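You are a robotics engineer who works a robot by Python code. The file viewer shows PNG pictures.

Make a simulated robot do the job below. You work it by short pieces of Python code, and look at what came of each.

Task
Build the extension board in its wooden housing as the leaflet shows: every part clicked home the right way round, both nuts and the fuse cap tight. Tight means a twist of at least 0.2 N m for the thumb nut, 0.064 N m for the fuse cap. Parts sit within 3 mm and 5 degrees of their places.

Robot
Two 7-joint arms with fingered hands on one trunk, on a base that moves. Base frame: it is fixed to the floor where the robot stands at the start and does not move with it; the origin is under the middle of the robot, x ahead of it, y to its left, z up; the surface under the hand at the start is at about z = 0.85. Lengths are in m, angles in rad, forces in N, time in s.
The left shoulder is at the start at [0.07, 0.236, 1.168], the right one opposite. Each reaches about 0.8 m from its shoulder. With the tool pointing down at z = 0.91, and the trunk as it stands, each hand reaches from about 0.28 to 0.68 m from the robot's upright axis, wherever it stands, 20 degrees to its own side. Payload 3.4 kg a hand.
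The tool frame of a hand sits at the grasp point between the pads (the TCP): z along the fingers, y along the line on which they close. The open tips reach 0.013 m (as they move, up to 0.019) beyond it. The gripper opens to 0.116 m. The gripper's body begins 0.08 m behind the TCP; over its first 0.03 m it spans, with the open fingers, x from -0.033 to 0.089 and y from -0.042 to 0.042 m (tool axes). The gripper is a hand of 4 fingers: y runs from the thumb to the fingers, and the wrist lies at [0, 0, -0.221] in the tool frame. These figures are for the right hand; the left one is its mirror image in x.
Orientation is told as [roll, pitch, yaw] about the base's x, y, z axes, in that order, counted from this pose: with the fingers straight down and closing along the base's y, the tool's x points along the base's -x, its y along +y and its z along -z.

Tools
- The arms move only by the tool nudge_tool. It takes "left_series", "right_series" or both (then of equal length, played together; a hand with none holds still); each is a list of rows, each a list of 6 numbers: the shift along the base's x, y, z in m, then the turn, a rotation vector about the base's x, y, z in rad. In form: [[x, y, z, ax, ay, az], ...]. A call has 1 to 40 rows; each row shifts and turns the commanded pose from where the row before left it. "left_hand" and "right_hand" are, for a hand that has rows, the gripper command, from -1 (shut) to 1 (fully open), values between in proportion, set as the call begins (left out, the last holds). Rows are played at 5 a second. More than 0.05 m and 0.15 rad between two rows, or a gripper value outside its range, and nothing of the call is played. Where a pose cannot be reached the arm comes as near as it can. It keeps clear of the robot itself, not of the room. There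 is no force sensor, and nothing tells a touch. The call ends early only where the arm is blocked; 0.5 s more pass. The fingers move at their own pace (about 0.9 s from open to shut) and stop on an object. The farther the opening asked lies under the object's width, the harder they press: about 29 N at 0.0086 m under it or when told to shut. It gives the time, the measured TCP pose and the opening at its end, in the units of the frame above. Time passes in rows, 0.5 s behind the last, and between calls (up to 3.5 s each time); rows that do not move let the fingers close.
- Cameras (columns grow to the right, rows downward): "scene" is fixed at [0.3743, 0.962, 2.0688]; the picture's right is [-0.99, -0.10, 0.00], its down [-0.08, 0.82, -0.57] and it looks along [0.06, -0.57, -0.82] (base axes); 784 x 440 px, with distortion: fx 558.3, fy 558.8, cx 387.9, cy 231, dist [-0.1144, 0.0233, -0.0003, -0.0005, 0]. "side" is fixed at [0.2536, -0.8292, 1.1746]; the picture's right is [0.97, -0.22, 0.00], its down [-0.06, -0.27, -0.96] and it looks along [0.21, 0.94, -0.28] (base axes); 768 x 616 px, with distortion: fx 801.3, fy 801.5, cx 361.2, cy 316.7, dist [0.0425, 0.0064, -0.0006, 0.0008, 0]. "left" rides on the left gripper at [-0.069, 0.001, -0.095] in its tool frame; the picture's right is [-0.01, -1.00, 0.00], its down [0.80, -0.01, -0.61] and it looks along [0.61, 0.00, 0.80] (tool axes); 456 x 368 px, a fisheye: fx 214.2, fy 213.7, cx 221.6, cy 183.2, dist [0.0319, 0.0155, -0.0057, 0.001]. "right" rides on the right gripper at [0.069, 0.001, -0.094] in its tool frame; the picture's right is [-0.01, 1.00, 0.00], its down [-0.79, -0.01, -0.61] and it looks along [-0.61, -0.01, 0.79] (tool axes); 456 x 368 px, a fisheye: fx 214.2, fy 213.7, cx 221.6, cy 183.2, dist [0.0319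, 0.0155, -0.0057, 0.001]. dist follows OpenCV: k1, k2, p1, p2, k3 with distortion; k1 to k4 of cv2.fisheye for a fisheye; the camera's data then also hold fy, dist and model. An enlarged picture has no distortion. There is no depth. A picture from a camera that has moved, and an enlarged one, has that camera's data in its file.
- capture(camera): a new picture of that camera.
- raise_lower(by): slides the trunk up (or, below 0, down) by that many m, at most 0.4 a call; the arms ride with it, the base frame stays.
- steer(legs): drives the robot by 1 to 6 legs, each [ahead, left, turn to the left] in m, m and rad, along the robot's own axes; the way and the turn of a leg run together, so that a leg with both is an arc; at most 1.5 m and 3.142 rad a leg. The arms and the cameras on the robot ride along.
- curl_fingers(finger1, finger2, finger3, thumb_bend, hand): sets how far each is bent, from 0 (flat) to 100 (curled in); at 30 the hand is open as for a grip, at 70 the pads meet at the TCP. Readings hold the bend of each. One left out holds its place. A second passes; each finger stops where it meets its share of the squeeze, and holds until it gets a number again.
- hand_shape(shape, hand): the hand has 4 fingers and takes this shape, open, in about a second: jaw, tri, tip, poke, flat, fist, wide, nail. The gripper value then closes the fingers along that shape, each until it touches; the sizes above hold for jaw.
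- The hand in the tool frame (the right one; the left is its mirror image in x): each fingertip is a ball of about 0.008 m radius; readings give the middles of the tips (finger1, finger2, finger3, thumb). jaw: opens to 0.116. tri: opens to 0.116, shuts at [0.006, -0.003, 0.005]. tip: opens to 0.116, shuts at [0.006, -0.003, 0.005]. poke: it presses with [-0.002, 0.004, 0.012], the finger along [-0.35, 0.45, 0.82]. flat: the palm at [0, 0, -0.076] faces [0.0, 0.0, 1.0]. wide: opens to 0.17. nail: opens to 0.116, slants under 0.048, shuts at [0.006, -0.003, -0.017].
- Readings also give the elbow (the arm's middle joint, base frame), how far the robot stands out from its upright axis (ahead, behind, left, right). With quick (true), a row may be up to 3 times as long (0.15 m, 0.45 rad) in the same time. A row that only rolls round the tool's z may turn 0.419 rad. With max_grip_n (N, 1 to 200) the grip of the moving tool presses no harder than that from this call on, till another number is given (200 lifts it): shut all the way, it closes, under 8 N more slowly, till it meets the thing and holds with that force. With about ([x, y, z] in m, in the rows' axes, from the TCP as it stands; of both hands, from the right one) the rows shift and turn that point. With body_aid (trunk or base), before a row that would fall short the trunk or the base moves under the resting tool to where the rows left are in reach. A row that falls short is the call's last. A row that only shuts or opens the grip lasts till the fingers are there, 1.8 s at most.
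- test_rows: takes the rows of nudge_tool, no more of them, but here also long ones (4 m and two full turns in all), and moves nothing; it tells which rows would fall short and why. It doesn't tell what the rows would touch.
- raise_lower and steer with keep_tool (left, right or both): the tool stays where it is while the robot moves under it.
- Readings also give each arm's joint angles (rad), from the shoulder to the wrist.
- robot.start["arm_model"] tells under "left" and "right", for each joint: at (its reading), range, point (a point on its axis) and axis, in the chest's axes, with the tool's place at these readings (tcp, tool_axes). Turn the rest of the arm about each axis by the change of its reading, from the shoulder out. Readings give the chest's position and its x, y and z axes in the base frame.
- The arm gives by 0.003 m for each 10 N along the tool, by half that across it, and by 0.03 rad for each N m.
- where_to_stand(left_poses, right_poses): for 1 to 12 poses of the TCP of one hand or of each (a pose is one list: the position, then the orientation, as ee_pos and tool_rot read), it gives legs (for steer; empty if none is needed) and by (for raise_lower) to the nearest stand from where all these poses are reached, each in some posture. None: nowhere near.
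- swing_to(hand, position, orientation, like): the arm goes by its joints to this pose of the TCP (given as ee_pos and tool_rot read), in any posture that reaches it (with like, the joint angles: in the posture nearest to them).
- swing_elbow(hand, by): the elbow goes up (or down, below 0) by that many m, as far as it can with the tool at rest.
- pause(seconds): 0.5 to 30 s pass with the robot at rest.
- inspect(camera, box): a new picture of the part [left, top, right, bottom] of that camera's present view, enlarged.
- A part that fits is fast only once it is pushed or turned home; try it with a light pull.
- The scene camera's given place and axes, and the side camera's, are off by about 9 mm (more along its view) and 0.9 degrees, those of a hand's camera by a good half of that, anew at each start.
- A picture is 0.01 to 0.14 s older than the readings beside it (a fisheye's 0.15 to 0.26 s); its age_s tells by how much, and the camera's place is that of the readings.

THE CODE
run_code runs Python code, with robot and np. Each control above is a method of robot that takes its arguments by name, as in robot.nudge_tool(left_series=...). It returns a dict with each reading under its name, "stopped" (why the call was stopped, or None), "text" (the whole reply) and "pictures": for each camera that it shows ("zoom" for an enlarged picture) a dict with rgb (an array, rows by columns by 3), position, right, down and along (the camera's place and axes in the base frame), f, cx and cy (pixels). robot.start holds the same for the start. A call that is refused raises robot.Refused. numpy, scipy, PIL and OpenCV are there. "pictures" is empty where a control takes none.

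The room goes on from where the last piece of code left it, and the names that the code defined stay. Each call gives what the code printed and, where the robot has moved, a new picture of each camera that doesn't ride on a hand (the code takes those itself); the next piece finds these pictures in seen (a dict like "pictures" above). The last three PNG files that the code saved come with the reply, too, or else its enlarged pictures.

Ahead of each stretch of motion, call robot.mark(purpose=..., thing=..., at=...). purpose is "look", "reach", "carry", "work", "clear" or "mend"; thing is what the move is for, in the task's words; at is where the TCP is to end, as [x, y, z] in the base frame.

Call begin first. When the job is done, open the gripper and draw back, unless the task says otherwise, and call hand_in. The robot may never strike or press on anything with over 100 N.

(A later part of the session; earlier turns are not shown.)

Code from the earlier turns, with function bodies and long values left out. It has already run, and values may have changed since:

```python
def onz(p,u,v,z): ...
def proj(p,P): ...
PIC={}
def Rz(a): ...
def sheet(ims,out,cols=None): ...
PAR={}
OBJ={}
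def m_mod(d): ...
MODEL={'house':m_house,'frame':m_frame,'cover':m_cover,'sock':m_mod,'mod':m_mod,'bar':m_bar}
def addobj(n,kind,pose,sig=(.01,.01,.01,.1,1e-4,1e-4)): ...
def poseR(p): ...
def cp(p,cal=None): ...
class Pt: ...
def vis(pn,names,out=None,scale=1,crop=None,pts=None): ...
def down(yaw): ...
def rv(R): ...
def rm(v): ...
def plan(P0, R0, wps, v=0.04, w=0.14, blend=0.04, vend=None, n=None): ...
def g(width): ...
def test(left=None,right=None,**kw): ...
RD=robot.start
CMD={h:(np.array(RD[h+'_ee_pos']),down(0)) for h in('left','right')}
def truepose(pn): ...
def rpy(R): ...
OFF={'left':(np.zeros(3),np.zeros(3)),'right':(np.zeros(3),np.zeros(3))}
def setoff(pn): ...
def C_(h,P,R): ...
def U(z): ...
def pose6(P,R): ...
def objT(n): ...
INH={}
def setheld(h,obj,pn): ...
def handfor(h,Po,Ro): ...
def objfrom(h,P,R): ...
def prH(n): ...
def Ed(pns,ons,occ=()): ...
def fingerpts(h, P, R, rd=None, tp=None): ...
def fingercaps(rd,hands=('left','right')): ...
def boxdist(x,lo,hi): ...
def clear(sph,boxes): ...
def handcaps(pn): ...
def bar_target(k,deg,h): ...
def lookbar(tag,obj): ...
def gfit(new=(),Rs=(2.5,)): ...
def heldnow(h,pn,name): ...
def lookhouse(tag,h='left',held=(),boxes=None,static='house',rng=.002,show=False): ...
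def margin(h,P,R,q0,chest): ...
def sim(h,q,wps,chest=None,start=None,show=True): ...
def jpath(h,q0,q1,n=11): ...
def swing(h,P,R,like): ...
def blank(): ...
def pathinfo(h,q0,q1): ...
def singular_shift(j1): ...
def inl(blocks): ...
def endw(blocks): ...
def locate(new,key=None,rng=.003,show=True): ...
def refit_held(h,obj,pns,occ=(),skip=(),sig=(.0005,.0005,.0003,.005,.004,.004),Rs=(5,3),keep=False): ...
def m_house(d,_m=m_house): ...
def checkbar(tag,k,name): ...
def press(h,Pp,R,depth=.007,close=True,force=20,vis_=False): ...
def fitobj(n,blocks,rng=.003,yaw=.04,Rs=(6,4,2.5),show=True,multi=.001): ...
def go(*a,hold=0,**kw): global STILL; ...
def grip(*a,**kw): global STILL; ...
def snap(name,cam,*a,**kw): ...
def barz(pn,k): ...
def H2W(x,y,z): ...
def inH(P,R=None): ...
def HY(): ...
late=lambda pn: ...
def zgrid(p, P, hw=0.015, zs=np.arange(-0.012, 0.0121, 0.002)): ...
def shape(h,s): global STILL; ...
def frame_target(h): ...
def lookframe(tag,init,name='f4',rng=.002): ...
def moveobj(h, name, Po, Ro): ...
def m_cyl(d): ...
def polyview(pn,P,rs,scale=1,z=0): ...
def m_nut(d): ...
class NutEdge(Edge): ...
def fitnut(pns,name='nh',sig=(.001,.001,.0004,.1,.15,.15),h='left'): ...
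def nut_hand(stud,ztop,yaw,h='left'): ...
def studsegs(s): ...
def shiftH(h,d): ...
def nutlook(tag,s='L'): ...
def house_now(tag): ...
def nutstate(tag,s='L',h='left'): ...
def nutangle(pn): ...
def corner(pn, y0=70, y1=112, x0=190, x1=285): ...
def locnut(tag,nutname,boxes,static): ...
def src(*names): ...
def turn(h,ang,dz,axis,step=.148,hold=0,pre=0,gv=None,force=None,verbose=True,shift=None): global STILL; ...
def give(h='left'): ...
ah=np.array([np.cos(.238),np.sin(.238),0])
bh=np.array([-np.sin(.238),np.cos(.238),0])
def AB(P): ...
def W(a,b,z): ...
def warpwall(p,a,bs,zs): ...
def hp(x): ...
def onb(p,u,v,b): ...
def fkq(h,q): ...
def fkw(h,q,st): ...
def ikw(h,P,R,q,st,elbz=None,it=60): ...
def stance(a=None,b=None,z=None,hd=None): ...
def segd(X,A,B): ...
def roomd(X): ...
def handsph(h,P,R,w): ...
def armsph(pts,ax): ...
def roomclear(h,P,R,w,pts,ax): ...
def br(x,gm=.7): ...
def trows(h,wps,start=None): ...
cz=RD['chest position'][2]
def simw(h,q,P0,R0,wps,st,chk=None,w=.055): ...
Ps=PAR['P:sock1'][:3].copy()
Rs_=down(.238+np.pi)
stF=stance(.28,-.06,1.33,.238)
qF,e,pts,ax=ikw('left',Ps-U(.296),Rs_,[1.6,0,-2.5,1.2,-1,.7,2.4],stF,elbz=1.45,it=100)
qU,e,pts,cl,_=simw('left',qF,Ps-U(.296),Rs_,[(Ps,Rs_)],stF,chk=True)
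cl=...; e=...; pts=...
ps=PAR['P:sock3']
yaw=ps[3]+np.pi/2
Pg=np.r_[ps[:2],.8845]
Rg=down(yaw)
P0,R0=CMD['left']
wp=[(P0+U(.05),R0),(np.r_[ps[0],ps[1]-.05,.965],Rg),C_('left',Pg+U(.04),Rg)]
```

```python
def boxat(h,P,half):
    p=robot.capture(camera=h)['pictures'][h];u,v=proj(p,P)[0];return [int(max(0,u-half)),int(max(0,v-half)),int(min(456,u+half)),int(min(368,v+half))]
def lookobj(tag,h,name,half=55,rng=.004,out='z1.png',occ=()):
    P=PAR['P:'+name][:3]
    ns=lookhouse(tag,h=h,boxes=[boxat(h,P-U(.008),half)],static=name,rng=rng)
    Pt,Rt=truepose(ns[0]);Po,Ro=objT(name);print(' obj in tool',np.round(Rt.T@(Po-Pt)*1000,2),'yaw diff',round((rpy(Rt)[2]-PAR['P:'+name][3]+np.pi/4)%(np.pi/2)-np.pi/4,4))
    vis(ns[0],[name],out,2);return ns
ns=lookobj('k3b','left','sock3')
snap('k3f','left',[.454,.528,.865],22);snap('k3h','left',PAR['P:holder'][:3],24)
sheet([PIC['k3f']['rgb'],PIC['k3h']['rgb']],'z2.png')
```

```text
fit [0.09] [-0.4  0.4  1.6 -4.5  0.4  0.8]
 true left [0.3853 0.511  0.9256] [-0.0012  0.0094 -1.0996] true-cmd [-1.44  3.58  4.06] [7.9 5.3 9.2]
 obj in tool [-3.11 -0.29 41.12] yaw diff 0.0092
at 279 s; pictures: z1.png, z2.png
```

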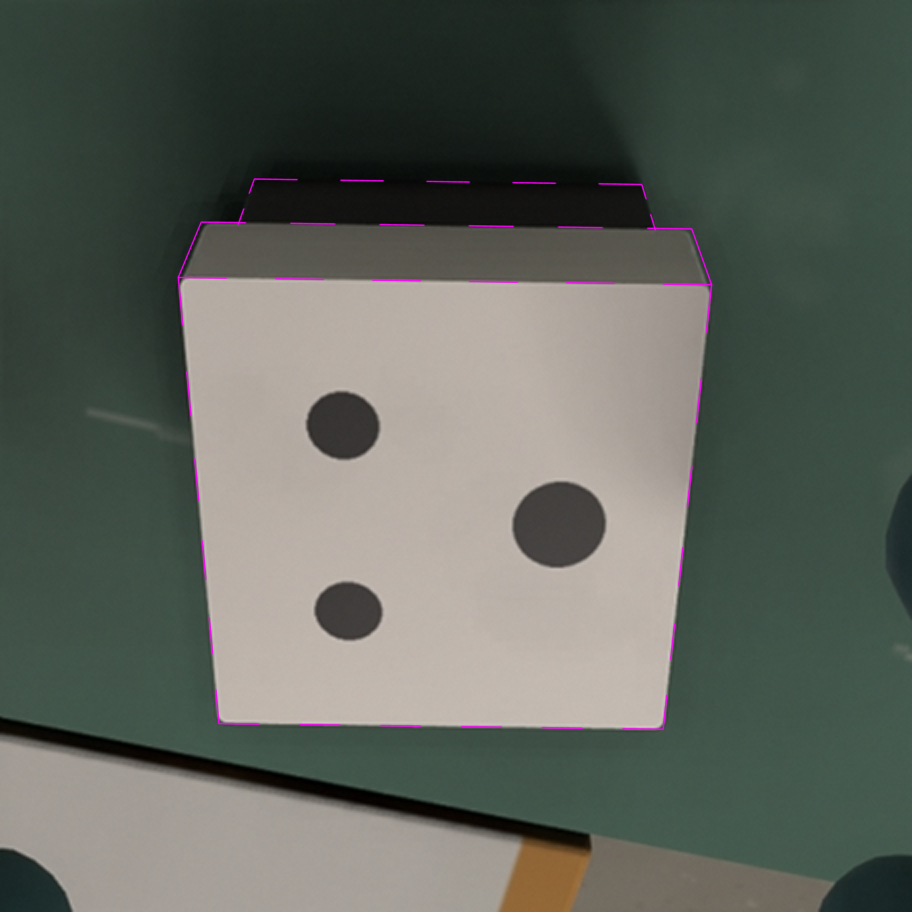

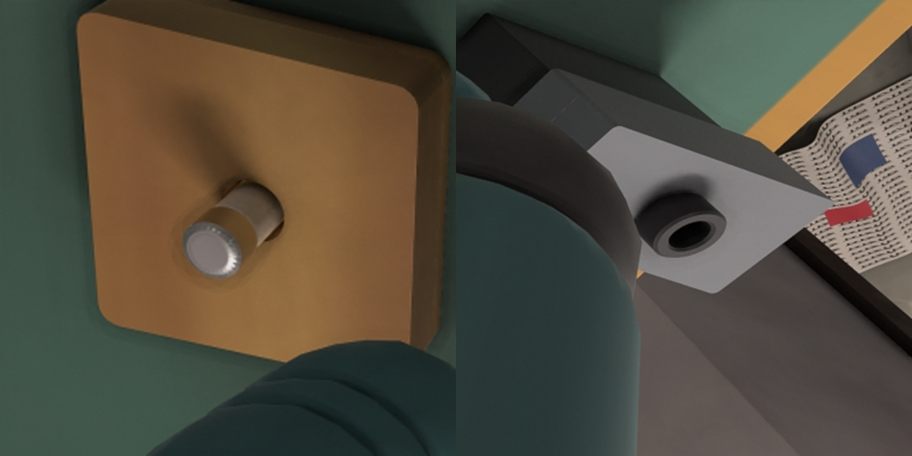

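```python
house_now('hs3')
def seat(a,b,dz=0.,flip=0.):
    Pf,Rf=objT('f5');y=PAR['P:f5'][3];return np.r_[Pf[:2],.8945+.018+dz]+Rz(y)@np.array([a,b,0]),Rz(y+flip)
print(PAR['P:f5'],seat(.033,.05))
go(left=[C_('left',Pg,Rg)],v=.02)
robot.mark(purpose="carry",thing="socket",at=[float(x) for x in seat(.033,.05)[0]])
grip('left',-1,force=15)
snap('k3c','left',box=[140,110,310,280]);handcaps('k3c');print(RD['left_fingertips'],RD['left_width'])
addobj('sock3','sock',PAR['P:sock3'].copy(),(.002,.002,.001,.03,.01,.01));fitobj('sock3',Ed(['k3c'],'sock3'),rng=.003);setheld('left','sock3','k3c');print(INH['left'])
vis('k3c',['sock3'],'z1.png',2)
```

```text
frame at [-0.83  0.65] -0.2 [0.12 0.18]
[ 0.3614  0.1203  0.8975  0.2378 -0.0002 -0.0003] (array([0.3817, 0.1767, 0.9125]), array([[ 0.9719, -0.2356,  0.    ],
       [ 0.2356,  0.9719,  0.    ],
       [ 0.    ,  0.    ,  1.    ]]))
  left t=280.7 [0.3876 0.507  0.8839] [-0.002 -0.006 -1.106] w 0.0617 meas-cmd [-0.   2.1  3.5] [ 1.6  4.4 12. ]
    q [ 1.37  1.18 -1.57  1.5  -1.64  1.38 -2.57] elb [0.083, 0.5092, 1.1671]
  left t=282.3 [0.3876 0.507  0.8837] [ 0.    -0.006 -1.106] w 0.0399 meas-cmd [-0.   2.1  3.3] [ 2.5  2.6 12. ]
[[-0.0203, 0.0282, 0.0051], [0.019, 0.027, 0.0048], [0.0191, -0.028, 0.0046], [-0.0189, -0.0268, 0.0037]] 0.0399
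k3c/sock3 n98 0.11
 in hand [ 1.41 -0.46 -0.13] [  -0.3   -0.3 1560.2]
(array([ 0.0014, -0.0005, -0.0001]), array([[-0.0106, -0.9999,  0.0003],
       [-0.9999,  0.0106,  0.0003],
       [-0.0003, -0.0003, -1.    ]]))
at 282 s; pictures: scene, side, z1.png
```

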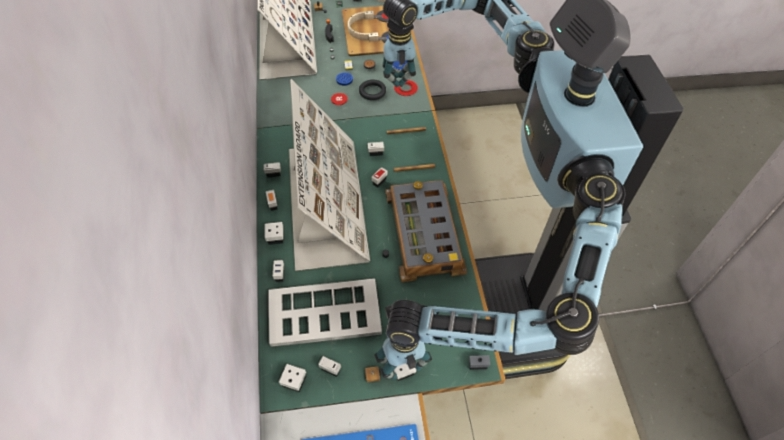

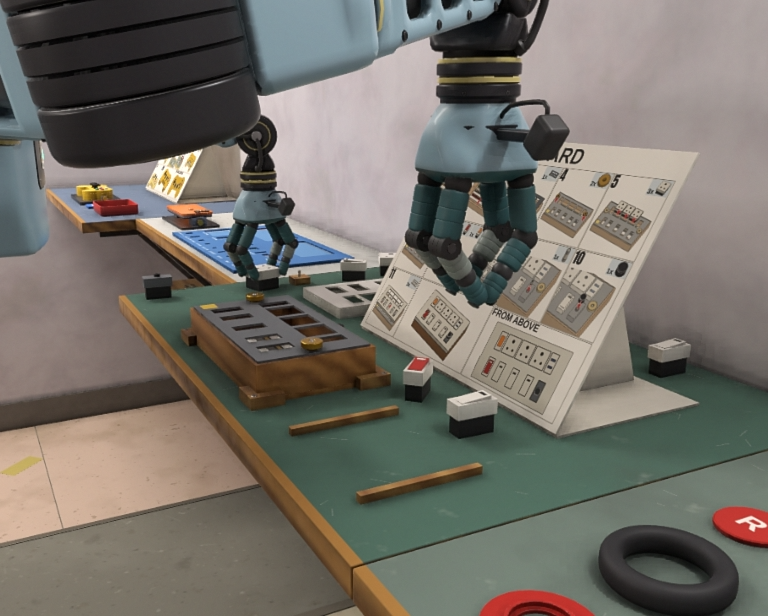

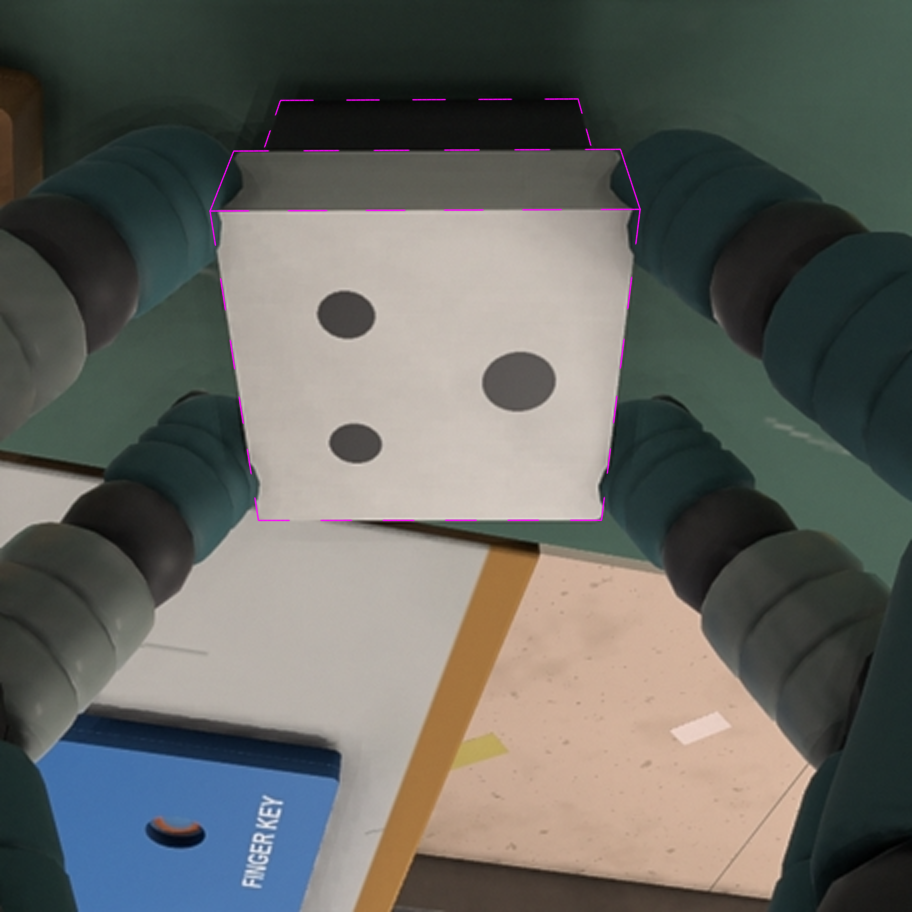

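```python
OFF['left']=(np.array([-.0005,.002,.0035]),np.array([0,0,.007]))
Ph,Rh=C_('left',*handfor('left',*seat(.033,.05,.027)))
P0,R0=CMD['left']
wp=[(P0+U(.03),R0),(np.r_[.385,.38,.96],down(.35)),(Ph+U(.02),Rh),(Ph,Rh)]
test(left=wp)
go(left=wp,hold=2)
MB=[[140,110,310,280],[150,20,300,170],[40,40,200,200],[250,40,410,200]]
def lookplace(tag,h,name,boxes=MB,others=(),rng=.002):
    ns=lookhouse(tag,h=h,held=[name]+list(others)[:0],boxes=boxes,static='f5',rng=rng)
    refit_held(h,name,ns[:2])
    return ns
ns=lookplace('k3d','left','sock3')
sheet([vis(n,['sock3','f5']) for n in ns],'z1.png',cols=2)
```

```text
25 rows: every row is in reach
left fingertips at the last pose, as now bent (base frame): [[0.349, 0.191, 0.935], [0.359, 0.154, 0.935], [0.412, 0.166, 0.936], [0.403, 0.203, 0.936]]
  left t=288.8 [0.3796 0.1795 0.9398] [0.004 0.002 1.794] w 0.0 meas-cmd [-1.8  3.6  3.9] [-2.5  3.2  3. ]
    q [ 1.51  0.63 -1.59  1.95 -1.63  1.54  1.31] elb [0.2132, 0.4341, 1.1743]
 fit [0.16 0.44 0.3  0.16] [-2.9  2.1  1.4 -0.9 -1.3  1.8]
 true left [0.3809 0.1756 0.9401] [0.0036 0.0016 1.7955] true-cmd [-0.53 -0.27  4.19] [-2.   2.9  4.5]
  sock3 in housing frame mm [31.62 48.44 45.68] rot mrad [-1.3  3.3 -2.7] +- [0.07 0.08 0.15 4.28 2.31 6.04]
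k3da/sock3 n13 0.77; k3db/sock3 n14 0.40
 in hand [ 0.35 -0.14  0.05] [  -1.9    1.6 1561.1]
  sock3 in housing frame mm [31.31 49.5  45.51] rot mrad [ 0.4  5.2 -3.6] +- [0.13 0.16 0.27 3.73 3.91 3.78]
at 289 s; pictures: scene, side, z1.png
```

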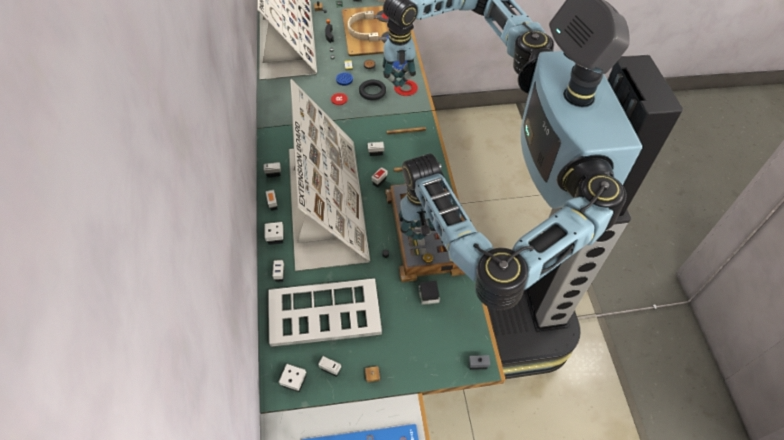

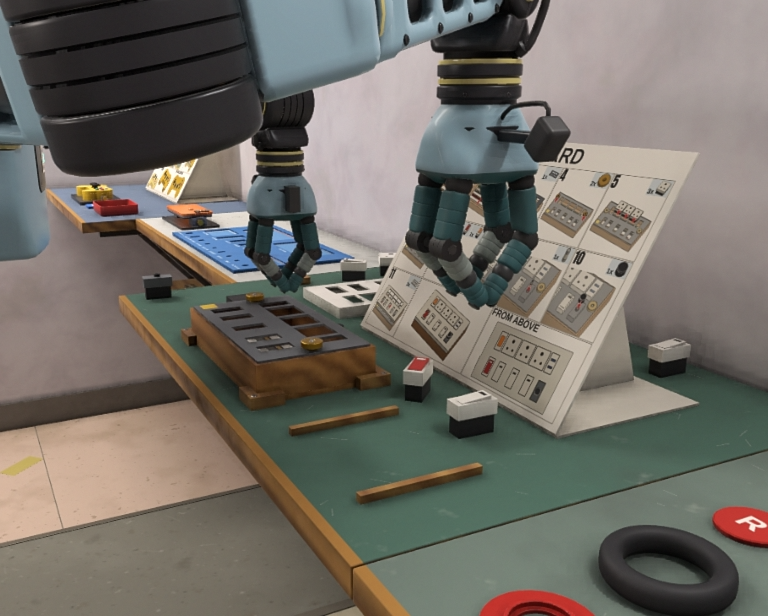

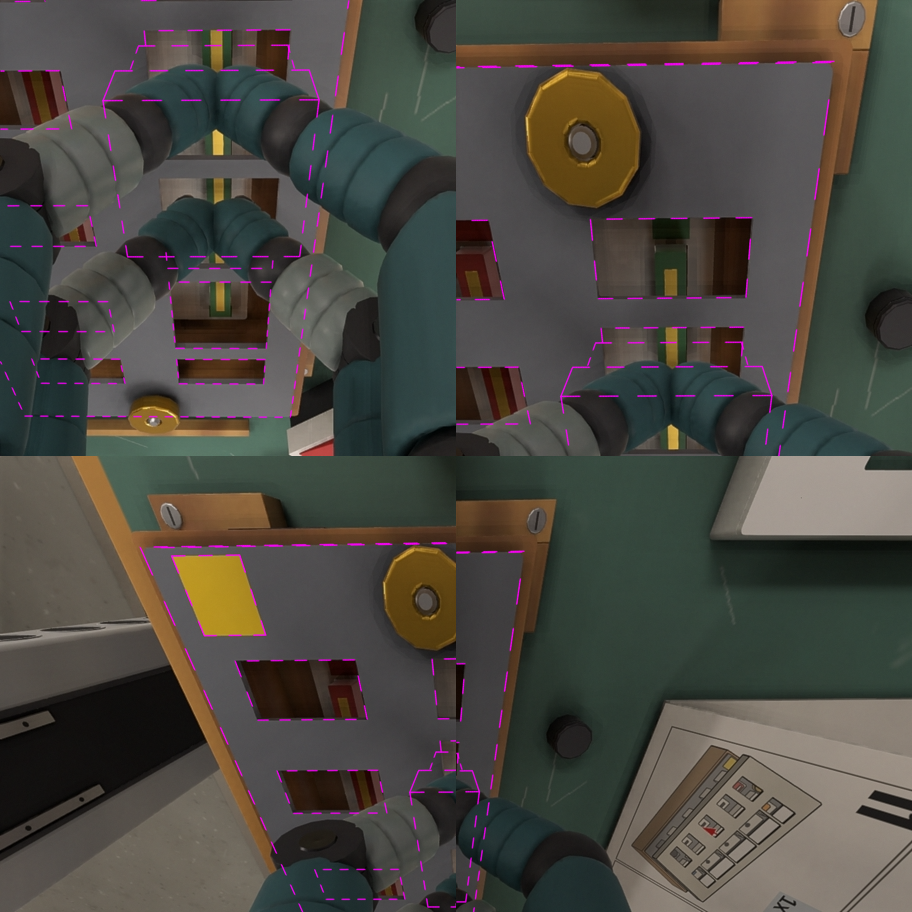

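```python
INH['left']=None
snap('dr1','scene',box=[400,265,460,320]);snap('dr2','side',box=[190,260,300,340]);snap('dr3','left',box=[0,0,456,368])
sheet([PIC['dr1']['rgb']],'z1.png');sheet([PIC['dr2']['rgb']],'z2.png');sheet([PIC['dr3']['rgb']],'z3.png')
```

```text
at 289 s; pictures: z1.png, z2.png, z3.png
```

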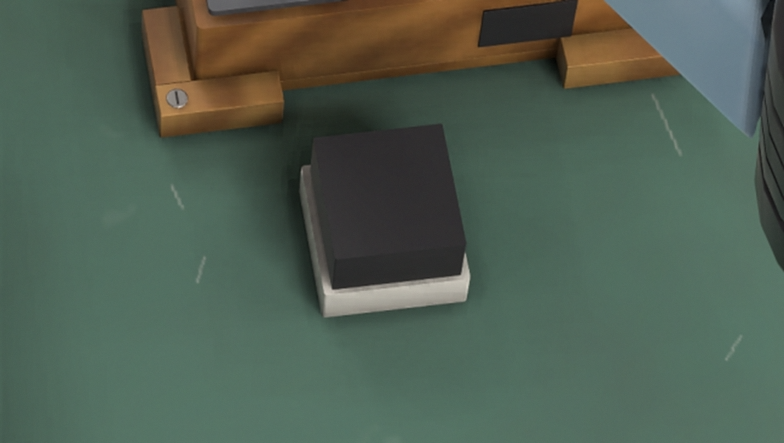

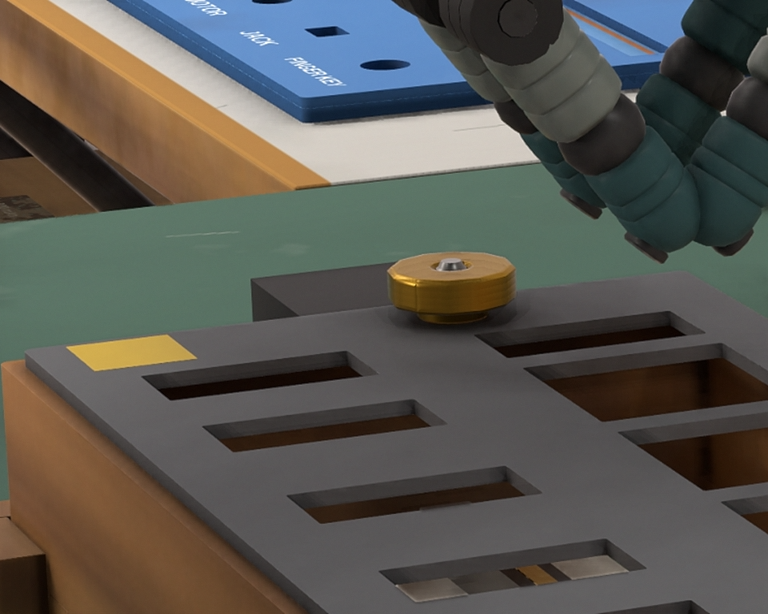

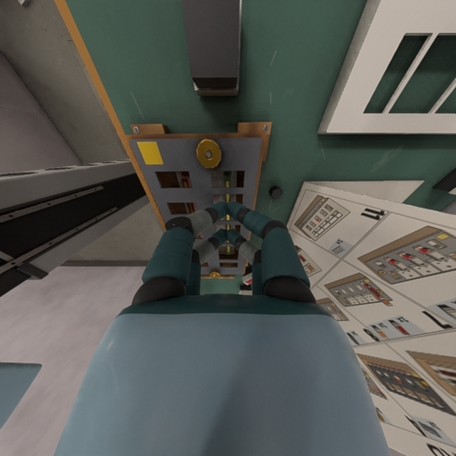

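```python
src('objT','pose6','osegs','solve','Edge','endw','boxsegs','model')
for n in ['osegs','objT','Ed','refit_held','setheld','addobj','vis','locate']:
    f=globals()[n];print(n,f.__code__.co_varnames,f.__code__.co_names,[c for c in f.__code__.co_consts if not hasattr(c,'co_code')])
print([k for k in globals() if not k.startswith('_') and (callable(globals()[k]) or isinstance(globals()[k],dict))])
print([k for k in PAR if k[0] in 'DX'],{k:PAR[k].round(4) for k in PAR if k[0]=='D'})
```

```text
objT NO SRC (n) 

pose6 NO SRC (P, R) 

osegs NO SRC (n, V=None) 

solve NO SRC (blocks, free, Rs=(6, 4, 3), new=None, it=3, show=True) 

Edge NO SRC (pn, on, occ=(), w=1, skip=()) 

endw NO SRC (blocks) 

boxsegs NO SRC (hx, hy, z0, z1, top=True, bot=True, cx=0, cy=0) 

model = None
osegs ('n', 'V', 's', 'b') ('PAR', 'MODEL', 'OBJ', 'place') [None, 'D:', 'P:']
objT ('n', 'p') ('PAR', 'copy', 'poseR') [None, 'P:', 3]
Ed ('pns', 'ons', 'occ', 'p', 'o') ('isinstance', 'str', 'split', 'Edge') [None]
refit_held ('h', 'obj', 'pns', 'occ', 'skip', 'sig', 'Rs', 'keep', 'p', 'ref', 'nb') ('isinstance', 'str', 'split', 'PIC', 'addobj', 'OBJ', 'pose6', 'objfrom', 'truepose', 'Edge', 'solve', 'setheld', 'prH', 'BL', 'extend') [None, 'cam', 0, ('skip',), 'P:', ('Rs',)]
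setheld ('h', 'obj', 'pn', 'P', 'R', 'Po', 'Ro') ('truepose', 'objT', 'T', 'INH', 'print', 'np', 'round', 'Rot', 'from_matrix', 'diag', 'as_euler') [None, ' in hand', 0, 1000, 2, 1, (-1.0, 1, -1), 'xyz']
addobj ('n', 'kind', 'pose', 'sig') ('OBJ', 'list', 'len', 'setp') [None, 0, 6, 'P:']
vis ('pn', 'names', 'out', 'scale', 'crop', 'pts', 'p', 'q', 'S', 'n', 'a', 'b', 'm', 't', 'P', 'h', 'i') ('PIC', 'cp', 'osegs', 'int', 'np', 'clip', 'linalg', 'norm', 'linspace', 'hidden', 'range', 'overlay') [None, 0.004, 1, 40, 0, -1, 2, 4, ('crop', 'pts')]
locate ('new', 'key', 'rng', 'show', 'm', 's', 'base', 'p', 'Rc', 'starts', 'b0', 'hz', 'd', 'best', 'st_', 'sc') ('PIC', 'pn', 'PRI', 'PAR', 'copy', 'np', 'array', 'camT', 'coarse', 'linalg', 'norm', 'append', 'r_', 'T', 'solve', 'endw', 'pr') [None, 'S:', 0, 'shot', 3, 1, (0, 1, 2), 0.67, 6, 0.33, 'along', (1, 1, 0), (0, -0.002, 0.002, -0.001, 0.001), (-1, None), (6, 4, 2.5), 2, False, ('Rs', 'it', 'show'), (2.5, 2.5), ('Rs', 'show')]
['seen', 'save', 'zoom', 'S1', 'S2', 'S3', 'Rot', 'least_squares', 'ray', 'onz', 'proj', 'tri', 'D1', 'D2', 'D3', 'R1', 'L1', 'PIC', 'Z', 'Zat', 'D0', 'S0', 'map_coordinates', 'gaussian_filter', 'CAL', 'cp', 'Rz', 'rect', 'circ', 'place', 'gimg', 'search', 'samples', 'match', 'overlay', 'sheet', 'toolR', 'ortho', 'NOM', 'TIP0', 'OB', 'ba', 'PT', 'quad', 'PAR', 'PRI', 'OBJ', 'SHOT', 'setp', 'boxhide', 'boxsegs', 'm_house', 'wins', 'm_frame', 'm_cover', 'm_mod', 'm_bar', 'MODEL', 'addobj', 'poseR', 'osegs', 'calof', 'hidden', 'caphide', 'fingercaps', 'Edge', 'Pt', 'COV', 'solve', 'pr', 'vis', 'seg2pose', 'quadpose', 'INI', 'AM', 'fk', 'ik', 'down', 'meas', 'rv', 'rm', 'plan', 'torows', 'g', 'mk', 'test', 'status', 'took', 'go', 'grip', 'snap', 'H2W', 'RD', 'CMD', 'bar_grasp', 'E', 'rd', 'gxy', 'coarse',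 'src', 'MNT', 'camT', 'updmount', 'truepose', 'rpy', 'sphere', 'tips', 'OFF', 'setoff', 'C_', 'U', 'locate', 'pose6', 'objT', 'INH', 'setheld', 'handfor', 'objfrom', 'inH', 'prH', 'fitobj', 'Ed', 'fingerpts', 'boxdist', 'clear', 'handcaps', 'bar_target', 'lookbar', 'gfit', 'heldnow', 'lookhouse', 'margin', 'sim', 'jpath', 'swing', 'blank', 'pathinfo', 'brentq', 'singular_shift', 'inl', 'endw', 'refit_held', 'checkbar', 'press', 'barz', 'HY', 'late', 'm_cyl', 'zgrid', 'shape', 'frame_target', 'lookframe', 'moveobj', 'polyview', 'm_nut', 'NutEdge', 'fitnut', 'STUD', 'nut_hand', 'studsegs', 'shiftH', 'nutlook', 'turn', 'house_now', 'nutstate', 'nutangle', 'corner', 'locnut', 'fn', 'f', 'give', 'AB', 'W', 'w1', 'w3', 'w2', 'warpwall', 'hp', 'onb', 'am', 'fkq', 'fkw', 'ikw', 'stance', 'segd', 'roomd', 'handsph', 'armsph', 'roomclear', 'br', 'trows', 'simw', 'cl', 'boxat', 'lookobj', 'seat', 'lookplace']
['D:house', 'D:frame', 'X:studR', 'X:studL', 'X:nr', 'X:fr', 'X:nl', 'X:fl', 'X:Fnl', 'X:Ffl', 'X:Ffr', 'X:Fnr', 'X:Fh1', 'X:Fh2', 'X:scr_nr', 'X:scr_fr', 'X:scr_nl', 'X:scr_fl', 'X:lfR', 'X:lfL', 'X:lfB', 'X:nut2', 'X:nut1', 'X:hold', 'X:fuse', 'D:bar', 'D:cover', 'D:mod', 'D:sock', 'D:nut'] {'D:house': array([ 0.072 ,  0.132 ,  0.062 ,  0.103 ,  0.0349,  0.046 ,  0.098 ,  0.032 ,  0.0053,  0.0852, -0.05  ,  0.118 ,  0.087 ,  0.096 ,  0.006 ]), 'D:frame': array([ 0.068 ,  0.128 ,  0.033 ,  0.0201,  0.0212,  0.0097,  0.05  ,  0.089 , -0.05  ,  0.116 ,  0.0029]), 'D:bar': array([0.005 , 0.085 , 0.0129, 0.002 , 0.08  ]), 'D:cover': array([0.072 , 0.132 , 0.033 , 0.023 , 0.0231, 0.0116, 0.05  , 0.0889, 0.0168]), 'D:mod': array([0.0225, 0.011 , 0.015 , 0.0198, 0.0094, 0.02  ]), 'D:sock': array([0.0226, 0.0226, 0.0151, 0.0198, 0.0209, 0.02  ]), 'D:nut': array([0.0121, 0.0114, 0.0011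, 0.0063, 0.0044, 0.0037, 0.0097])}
at 289 s; pictures: none, as the robot has not moved
```

```python
print(MODEL, poseR(np.array([0,0,0,.3,np.pi,0])).round(2), pose6(np.zeros(3),Rz(.3)@np.diag([1,-1,-1.])))
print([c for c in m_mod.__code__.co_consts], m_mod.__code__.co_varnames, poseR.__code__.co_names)
d1=cp(PIC['dr1']);cs=[onz(d1,u,v,.8845) for u,v in[(313,138),(443,125),(465,243),(332,257)]]
for c in cs: print(AB(c))
print([round(np.linalg.norm(cs[i]-cs[(i+1)%4])*1000,1) for i in range(4)])
c=np.mean(cs,0);e=cs[0]-cs[1]+cs[3]-cs[2];yw=np.arctan2(e[1],e[0]);print(AB(c),yw)
snap('dr4','left',box=[170,0,290,100])
for k,(y,nm) in enumerate([(yw,'us0'),(yw+np.pi/2,'us1')]):
    addobj(nm,'sock',np.r_[c[:2],.8495,y,np.pi,0],(.003,.003,.0002,.05,.001,.001));b=Ed(['dr1','dr4'],nm);fitobj(nm,b,rng=.002);print(PAR['P:'+nm],endw(b))
sheet([vis('dr1',['us0'],crop=(200,60,656,380)),vis('dr4',['us0']),vis('dr1',['us1'],crop=(200,60,656,380)),vis('dr4',['us1'])],'z1.png',cols=2)
```

```text
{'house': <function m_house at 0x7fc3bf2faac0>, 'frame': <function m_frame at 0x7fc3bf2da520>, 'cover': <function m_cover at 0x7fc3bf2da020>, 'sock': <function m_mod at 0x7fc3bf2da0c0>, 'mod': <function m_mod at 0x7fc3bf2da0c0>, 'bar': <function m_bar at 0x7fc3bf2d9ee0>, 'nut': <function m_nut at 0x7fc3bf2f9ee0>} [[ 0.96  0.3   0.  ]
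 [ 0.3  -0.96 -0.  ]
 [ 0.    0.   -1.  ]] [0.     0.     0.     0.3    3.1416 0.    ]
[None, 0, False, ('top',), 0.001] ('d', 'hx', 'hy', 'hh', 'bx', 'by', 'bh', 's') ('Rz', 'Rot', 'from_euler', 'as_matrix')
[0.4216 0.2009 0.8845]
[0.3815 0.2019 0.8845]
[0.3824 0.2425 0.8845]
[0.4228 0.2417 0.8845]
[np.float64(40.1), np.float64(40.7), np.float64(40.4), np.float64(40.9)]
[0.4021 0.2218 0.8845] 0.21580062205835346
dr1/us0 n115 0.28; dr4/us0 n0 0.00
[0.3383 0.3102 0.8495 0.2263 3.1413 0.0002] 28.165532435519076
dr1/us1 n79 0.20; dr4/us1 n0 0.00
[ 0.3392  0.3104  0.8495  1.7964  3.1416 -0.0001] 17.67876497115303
at 289 s; pictures: z1.png
```

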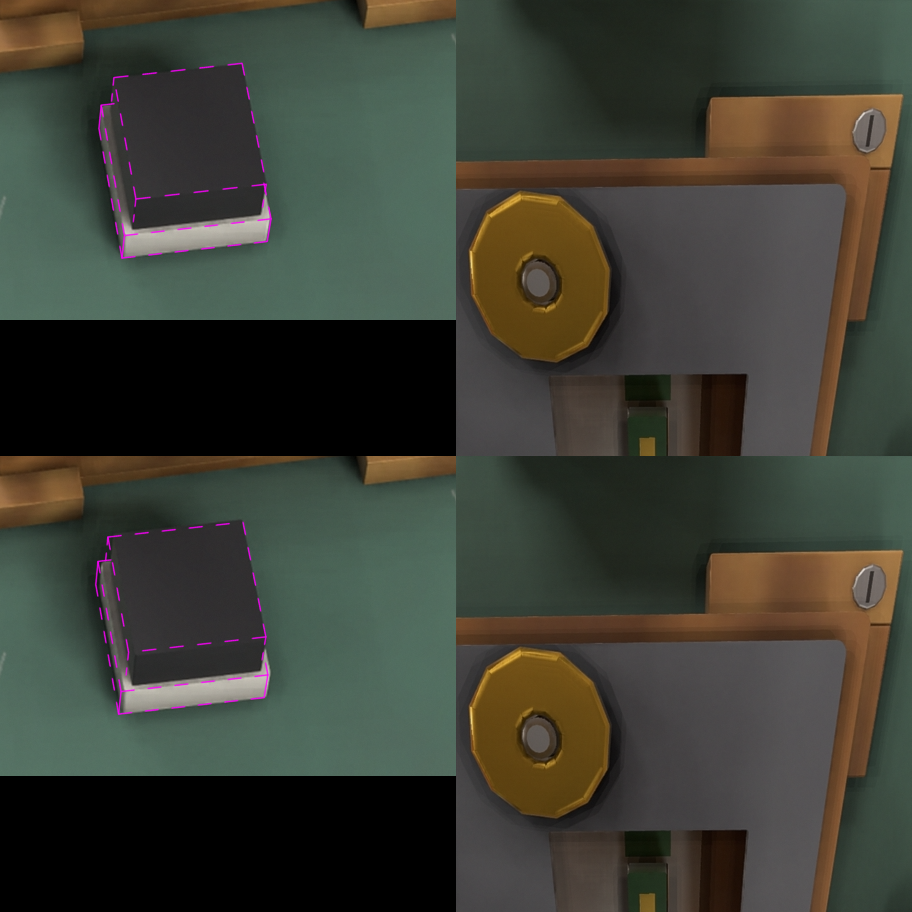

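```python
Ra=lambda t: rm(ah*t)
st=stance();us=PAR['P:us0'].copy()
PgL=np.r_[us[:2],.8845-.009+.005]
for yawL in(us[3]+np.pi/4,us[3]-np.pi/4):
  for (a,b,z) in[(.42,.22,1.01),(.42,.1,1.03),(.44,.2,1.0)]:
    RgL=down(yawL);q,e,pts,_,_=simw('left',np.array(RD['left_joint angles']),*CMD['left'],[(PgL+U(.05),RgL),(PgL,RgL)],st)
    RL=Ra(-np.pi/2)@RgL;M=W(a,b,z)
    q2,e2,p2,_,qs=simw('left',q,PgL,RgL,[(PgL+U(.05),RgL),(M,RL)],st)
    print('L',round(yawL,2),(a,b,z),q.round(2),q2.round(2),round(e2,4),AB(p2[3]).round(2),'min j6',np.abs(qs[:,5]).min().round(2))
for (a,b,z) in[(.42,.22,1.01),(.42,.1,1.03),(.44,.2,1.0)]:
  for yawR in(.238-np.pi/2,.238,.238+np.pi):
    RR=Ra(np.pi/2)@down(yawR);M=W(a,b-.03,z)
    q,e,p,_,qs=simw('right',np.array(RD['right_joint angles']),*CMD['right'],[(W(a,-.1,z+.03),Ra(np.pi/4)@down((yawR+1.815)/2)),(M-bh*.05,RR),(M,RR)],st)
    q2,e2,p2,_,qs2=simw('right',q,M,RR,[(H2W(.033,.05,.06),down(yawR))],st)
    print('R',round(yawR,2),(a,b,z),q.round(2),round(e,4),AB(p[3]).round(2),'min j6',np.abs(qs[:,5]).min().round(2),q2.round(2),round(e2,4))
```

```text
L 1.01 (0.42, 0.22, 1.01) [ 1.42  1.09 -1.69  2.09 -1.76  1.38  0.23] [ 1.08  1.34 -1.56  1.6   0.    1.31 -1.27] 0.0 [0.15 0.49 1.15] min j6 1.09
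L 1.01 (0.42, 0.1, 1.03) [ 1.42  1.09 -1.69  2.09 -1.76  1.38  0.23] [ 0.97  1.21 -1.37  1.86 -0.08  0.93 -1.16] 0.0 [0.18 0.48 1.13] min j6 0.89
L 1.01 (0.44, 0.2, 1.0) [ 1.42  1.09 -1.69  2.09 -1.76  1.38  0.23] [ 1.02  1.25 -1.48  1.54 -0.02  1.27 -1.25] 0.0 [0.17 0.48 1.13] min j6 1.07
L -0.56 (0.42, 0.22, 1.01) [ 1.45  1.09 -1.72  2.09 -1.75  1.37 -1.34] [ 1.11  1.34 -1.59  1.6   0.01  1.31 -2.85] 0.0 [0.15 0.49 1.15] min j6 1.09
L -0.56 (0.42, 0.1, 1.03) [ 1.45  1.09 -1.72  2.09 -1.75  1.37 -1.34] [ 0.99  1.22 -1.4   1.86 -0.07  0.93 -2.74] 0.0 [0.18 0.48 1.13] min j6 0.89
L -0.56 (0.44, 0.2, 1.0) [ 1.45  1.09 -1.72  2.09 -1.75  1.37 -1.34] [ 1.05  1.25 -1.51  1.54 -0.01  1.27 -2.83] 0.0 [0.17 0.48 1.13] min j6 1.07
R -1.33 (0.42, 0.22, 1.01) [ 0.94  0.34 -1.38  1.6   2.62 -0.37 -0.07] 0.0 [ 0.29 -0.3   1.03] min j6 0.37 [ 2.31 -0.34 -2.39  1.45  2.7  -0.91  1.02] 0.0
R 0.24 (0.42, 0.22, 1.01) [ 0.85  0.32 -1.27  1.6   2.38 -0.42 -1.48] 0.0 [ 0.28 -0.3   1.02] min j6 0.42 [ 2.14 -0.19 -2.21  1.45  2.33 -1.03 -0.35] 0.0
R 3.38 (0.42, 0.22, 1.01) [ 1.59  0.21 -2.17  1.6   1.23  0.62 -2.85] 0.37 [ 0.34 -0.27  1.18] min j6 0.21 [ 2.36 -0.4  -2.46  1.45 -0.3   0.88 -0.64] 0.0
R -1.33 (0.42, 0.1, 1.03) [ 0.96  0.74 -1.36  1.85  2.81 -0.51 -0.17] 0.0 [ 0.25 -0.4   1.07] min j6 0.51 [ 2.24 -0.28 -2.32  1.45  2.55 -0.95  1.11] 0.0
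R 0.24 (0.42, 0.1, 1.03) [ 0.86  0.72 -1.23  1.85  2.63 -0.54 -1.6 ] 0.0 [ 0.24 -0.4   1.05] min j6 0.54 [ 2.07 -0.15 -2.14  1.45  2.23 -1.08 -0.3 ] 0.0
R 3.38 (0.42, 0.1, 1.03) [ 1.08  0.75 -1.49  1.85 -0.13  0.49 -1.89] 0.5565 [ 0.26 -0.41  1.09] min j6 0.01 [ 2.37 -0.4  -2.46  1.45 -0.3   0.88 -0.64] 0.0
R -1.33 (0.44, 0.2, 1.0) [ 0.92  0.37 -1.35  1.53  2.66 -0.46 -0.13] 0.0 [ 0.28 -0.31  1.03] min j6 0.46 [ 2.28 -0.31 -2.36  1.45  2.63 -0.92  1.06] 0.0
R 0.24 (0.44, 0.2, 1.0) [ 0.83  0.34 -1.24  1.53  2.44 -0.51 -1.56] 0.0 [ 0.27 -0.31  1.02] min j6 0.51 [ 2.1  -0.17 -2.17  1.45  2.27 -1.06 -0.32] 0.0
R 3.38 (0.44, 0.2, 1.0) [ 1.6   0.22 -2.22  1.53  1.16  0.69 -2.77] 0.454 [ 0.34 -0.28  1.18] min j6 0.2 [ 2.36 -0.4  -2.46  1.45 -0.3   0.88 -0.64] 0.0
at 289 s; pictures: none, as the robot has not moved
```

```python
yawL=us[3]+np.pi/4;RgL=down(yawL)
for tl in(.25,.35):
  for (a,b,z) in[(.42,.2,1.03),(.43,.22,1.03)]:
    RL=Ra(-np.pi/2-tl)@RgL;M=W(a,b,z);q,e,pts,_,_=simw('left',np.array(RD['left_joint angles']),*CMD['left'],[(PgL+U(.05),RgL),(PgL,RgL)],st)
    q2,e2,p2,_,qs=simw('left',q,PgL,RgL,[(PgL+U(.06),RgL),(M,RL)],st);print('L',tl,(a,b,z),q2.round(2),round(e2,4),AB(p2[3]).round(2),AB(p2[5]).round(2))
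    for yawR in(.238-np.pi/2,.238):
        RR=Ra(np.pi/2-tl)@down(yawR);MR=M+RL[:,2]*.03
        q,e,p,_,qs=simw('right',np.array(RD['right_joint angles']),*CMD['right'],[(W(a,-.1,z+.05),Ra(np.pi/5)@down((yawR+1.815)/2)),(MR-RR[:,2]*.05,RR),(MR,RR)],st)
        q2,e2,p2,_,qs2=simw('right',q,MR,RR,[(H2W(.033,.05,.06),down(yawR))],st)
        print('  R',round(yawR,2),q.round(2),round(e,4),AB(p[3]).round(2),'min j6',np.abs(qs[:,5]).min().round(2),q2.round(2),round(e2,4),AB(p2[3]).round(2))
```

```text
L 0.25 (0.42, 0.2, 1.03) [ 1.    1.26 -1.55  1.58  0.21  1.38 -1.4 ] 0.0 [0.17 0.48 1.13] [0.42 0.41 0.98]
  R -1.33 [ 1.28  0.44 -1.55  1.76  2.17 -0.32  0.66] 0.0 [ 0.32 -0.33  1.11] min j6 0.32 [ 2.02 -0.12 -2.08  1.45  2.14 -1.13  1.31] 0.0 [ 0.32 -0.18  1.29]
  R 0.24 [ 1.15  0.43 -1.41  1.76  1.94 -0.41 -0.77] 0.0 [ 0.31 -0.33  1.09] min j6 0.41 [ 1.81 -0.03 -1.86  1.45  1.85 -1.32 -0.17] 0.0 [ 0.34 -0.21  1.24]
L 0.25 (0.43, 0.22, 1.03) [ 1.    1.25 -1.54  1.49  0.21  1.45 -1.37] 0.0 [0.17 0.48 1.13] [0.43 0.43 0.98]
  R -1.33 [ 1.27  0.36 -1.53  1.67  2.16 -0.34  0.66] 0.0 [ 0.32 -0.31  1.11] min j6 0.34 [ 2.01 -0.11 -2.08  1.45  2.13 -1.13  1.31] 0.0 [ 0.32 -0.18  1.29]
  R 0.24 [ 1.15  0.34 -1.4   1.67  1.94 -0.43 -0.79] 0.0 [ 0.32 -0.31  1.08] min j6 0.43 [ 1.8  -0.03 -1.86  1.45  1.85 -1.32 -0.17] 0.0 [ 0.34 -0.21  1.24]
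L 0.35 (0.42, 0.2, 1.03) [ 0.95  1.21 -1.55  1.54  0.29  1.45 -1.45] 0.0 [0.17 0.48 1.12] [0.42 0.41 0.95]
  R -1.33 [ 1.39  0.42 -1.59  1.77  2.01 -0.36  0.9 ] 0.0 [ 0.33 -0.33  1.14] min j6 0.36 [ 1.93 -0.07 -1.99  1.45  2.01 -1.21  1.36] 0.0 [ 0.33 -0.2   1.27]
  R 0.24 [ 1.25  0.41 -1.44  1.77  1.82 -0.47 -0.57] 0.0 [ 0.32 -0.32  1.11] min j6 0.47 [ 1.75 -0.01 -1.8   1.45  1.79 -1.36 -0.16] 0.0 [ 0.34 -0.21  1.23]
L 0.35 (0.43, 0.22, 1.03) [ 0.96  1.2  -1.54  1.45  0.28  1.51 -1.42] 0.0 [0.18 0.48 1.12] [0.43 0.43 0.95]
  R -1.33 [ 1.38  0.34 -1.58  1.67  2.02 -0.38  0.88] 0.0 [ 0.33 -0.3   1.14] min j6 0.38 [ 1.93 -0.07 -1.99  1.45  2.01 -1.21  1.36] 0.0 [ 0.33 -0.19  1.27]
  R 0.24 [ 1.25  0.33 -1.43  1.67  1.82 -0.48 -0.59] 0.0 [ 0.32 -0.3   1.11] min j6 0.48 [ 1.76 -0.01 -1.81  1.45  1.79 -1.36 -0.16] 0.0 [ 0.34 -0.21  1.23]
at 289 s; pictures: none, as the robot has not moved
```

```python
robot.mark(purpose="mend",thing="socket",at=[float(x) for x in PgL])
shape('left','jaw')
OFF['left']=(np.array([-.001,.001,.004]),np.array([0,0,.004]))
P0,R0=CMD['left']
wp=[(P0+U(.008)+bh*.05,down(1.5)),C_('left',PgL+U(.05),RgL),C_('left',PgL+U(.028),RgL)]
go(left=wp,lg=g(.044),hold=2)
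addobj('sock3','sock',us.copy(),(.002,.002,.0002,.02,.001,.001))
ns=lookhouse('m1',h='left',boxes=[boxat('left',us[:3]+U(.025),55)],static='sock3',rng=.004)
Pt,Rt=truepose(ns[0]);print(np.round(Rt.T@(us[:3]-Pt)*1000,2),rpy(Rt)[2]-yawL);vis(ns[0],['sock3'],'z1.png',2)
```

```text
jaw 0.1147 [[-0.019, 0.0626, 0.0058], [0.0192, 0.0571, 0.0079], [0.0185, -0.057, 0.0082], [-0.0189, -0.0598, 0.0067]]
  left t=292.4 [0.3396 0.3115 0.9076] [0.    0.005 1.015] w 0.0437 meas-cmd [0.3 2.3 3.1] [-4.2  2.7  7.3]
    q [ 1.46  1.1  -1.65  2.11 -1.7   1.44  0.22] elb [0.1044, 0.5046, 1.1742]
 fit [0.32] [-0.2  2.5  1.5  6.1 -0.3  0.9]
 true left [0.3376 0.3104 0.9084] [ 0.     -0.0003  1.0119] true-cmd [-1.66  1.2   3.92] [ 0.2 -0.1  4.2]
[-0.16 -0.67 58.93] 0.0002256762726273731
at 292 s; pictures: scene, side, z1.png
```

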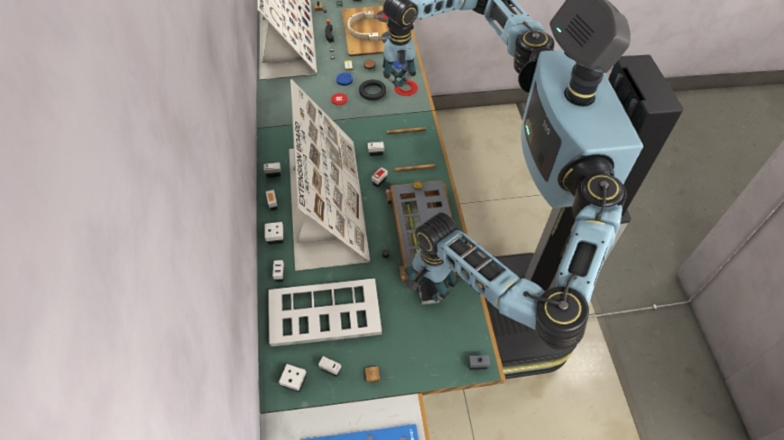

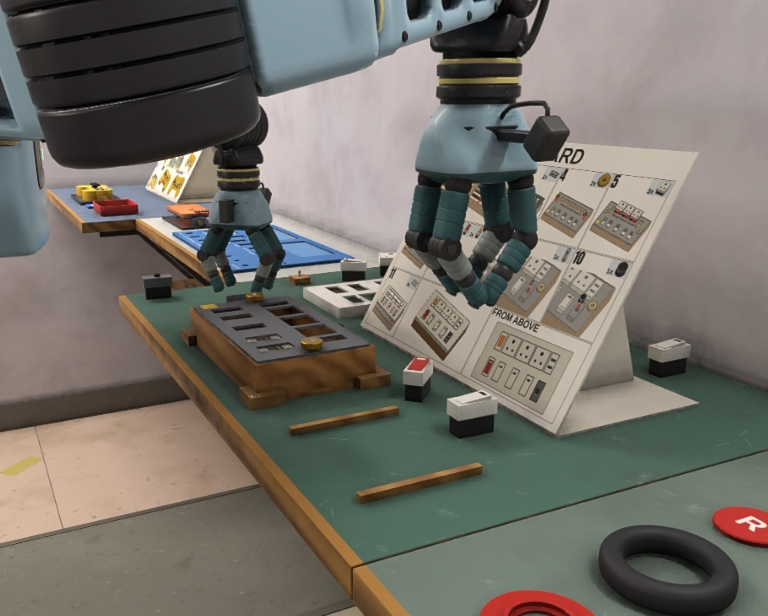

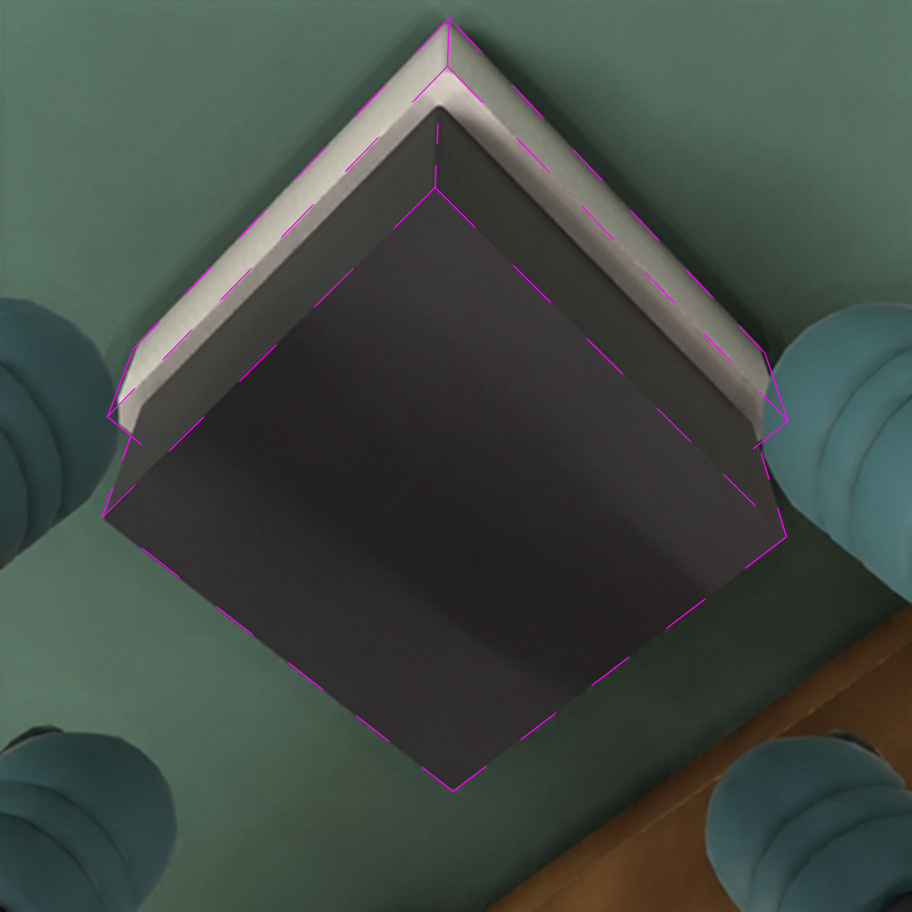

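```python
def inhand(tag,h,name,sig=(.002,.002,.002,.04,.03,.03),box=[140,110,310,280],rng=.002,first=False):
    snap(tag,h,box=box);handcaps(tag)
    init=PAR['P:'+name].copy() if first else pose6(*objfrom(h,*truepose(tag)))
    addobj(name,OBJ[name],init,sig);b=Ed([tag],name);fitobj(name,b,rng=rng,yaw=.03);setheld(h,name,tag)
    print('   tips',RD[h+'_fingertips'],RD[h+'_width'])
    return vis(tag,[name])
go(left=[C_('left',PgL,RgL)],v=.015)
grip('left',-1,force=12)
i1=inhand('m2','left','sock3',first=True)
go(left=[(CMD['left'][0]+U(.012),None)],v=.008,hold=4)
i2=inhand('m3','left','sock3')
sheet([i1,i2],'z1.png')
```

```text
left t=293.7 [0.3386 0.3127 0.8797] [0.    0.005 1.015] w 0.0437 meas-cmd [-1.3  3.7  3.1] [-4.   2.5  7.5]
    q [ 1.4   1.09 -1.68  2.08 -1.76  1.39  0.23] elb [0.1065, 0.5014, 1.1629]
  left t=295.6 [0.3386 0.3126 0.8797] [0.    0.005 1.015] w 0.0214 meas-cmd [-1.3  3.6  3.1] [-4.   2.5  7.5]
m2/sock3 n83 0.23
 in hand [-0.35 -0.21 30.79] [3139.2    3.   782.4]
   tips [[-0.019, 0.0187, 0.0039], [0.019, 0.0178, 0.0044], [0.0196, -0.0185, 0.0053], [-0.0189, -0.0159, 0.0048]] 0.0214
  left t=297.1 [0.3395 0.3127 0.8922] [0.    0.005 1.015] w 0.0219 meas-cmd [-0.4  3.7  3.6] [-4.   2.5  7.5]
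    q [ 1.42  1.1  -1.66  2.09 -1.74  1.41  0.22] elb [0.1059, 0.5037, 1.1657]
m3/sock3 n84 0.22
 in hand [-0.66 -0.43 30.4 ] [3141.1   -7.7  780.1]
   tips [[-0.019, 0.0187, 0.0039], [0.019, 0.0178, 0.0044], [0.0192, -0.019, 0.0031], [-0.0195, -0.0162, 0.0022]] 0.0219
at 297 s; pictures: scene, side, z1.png
```

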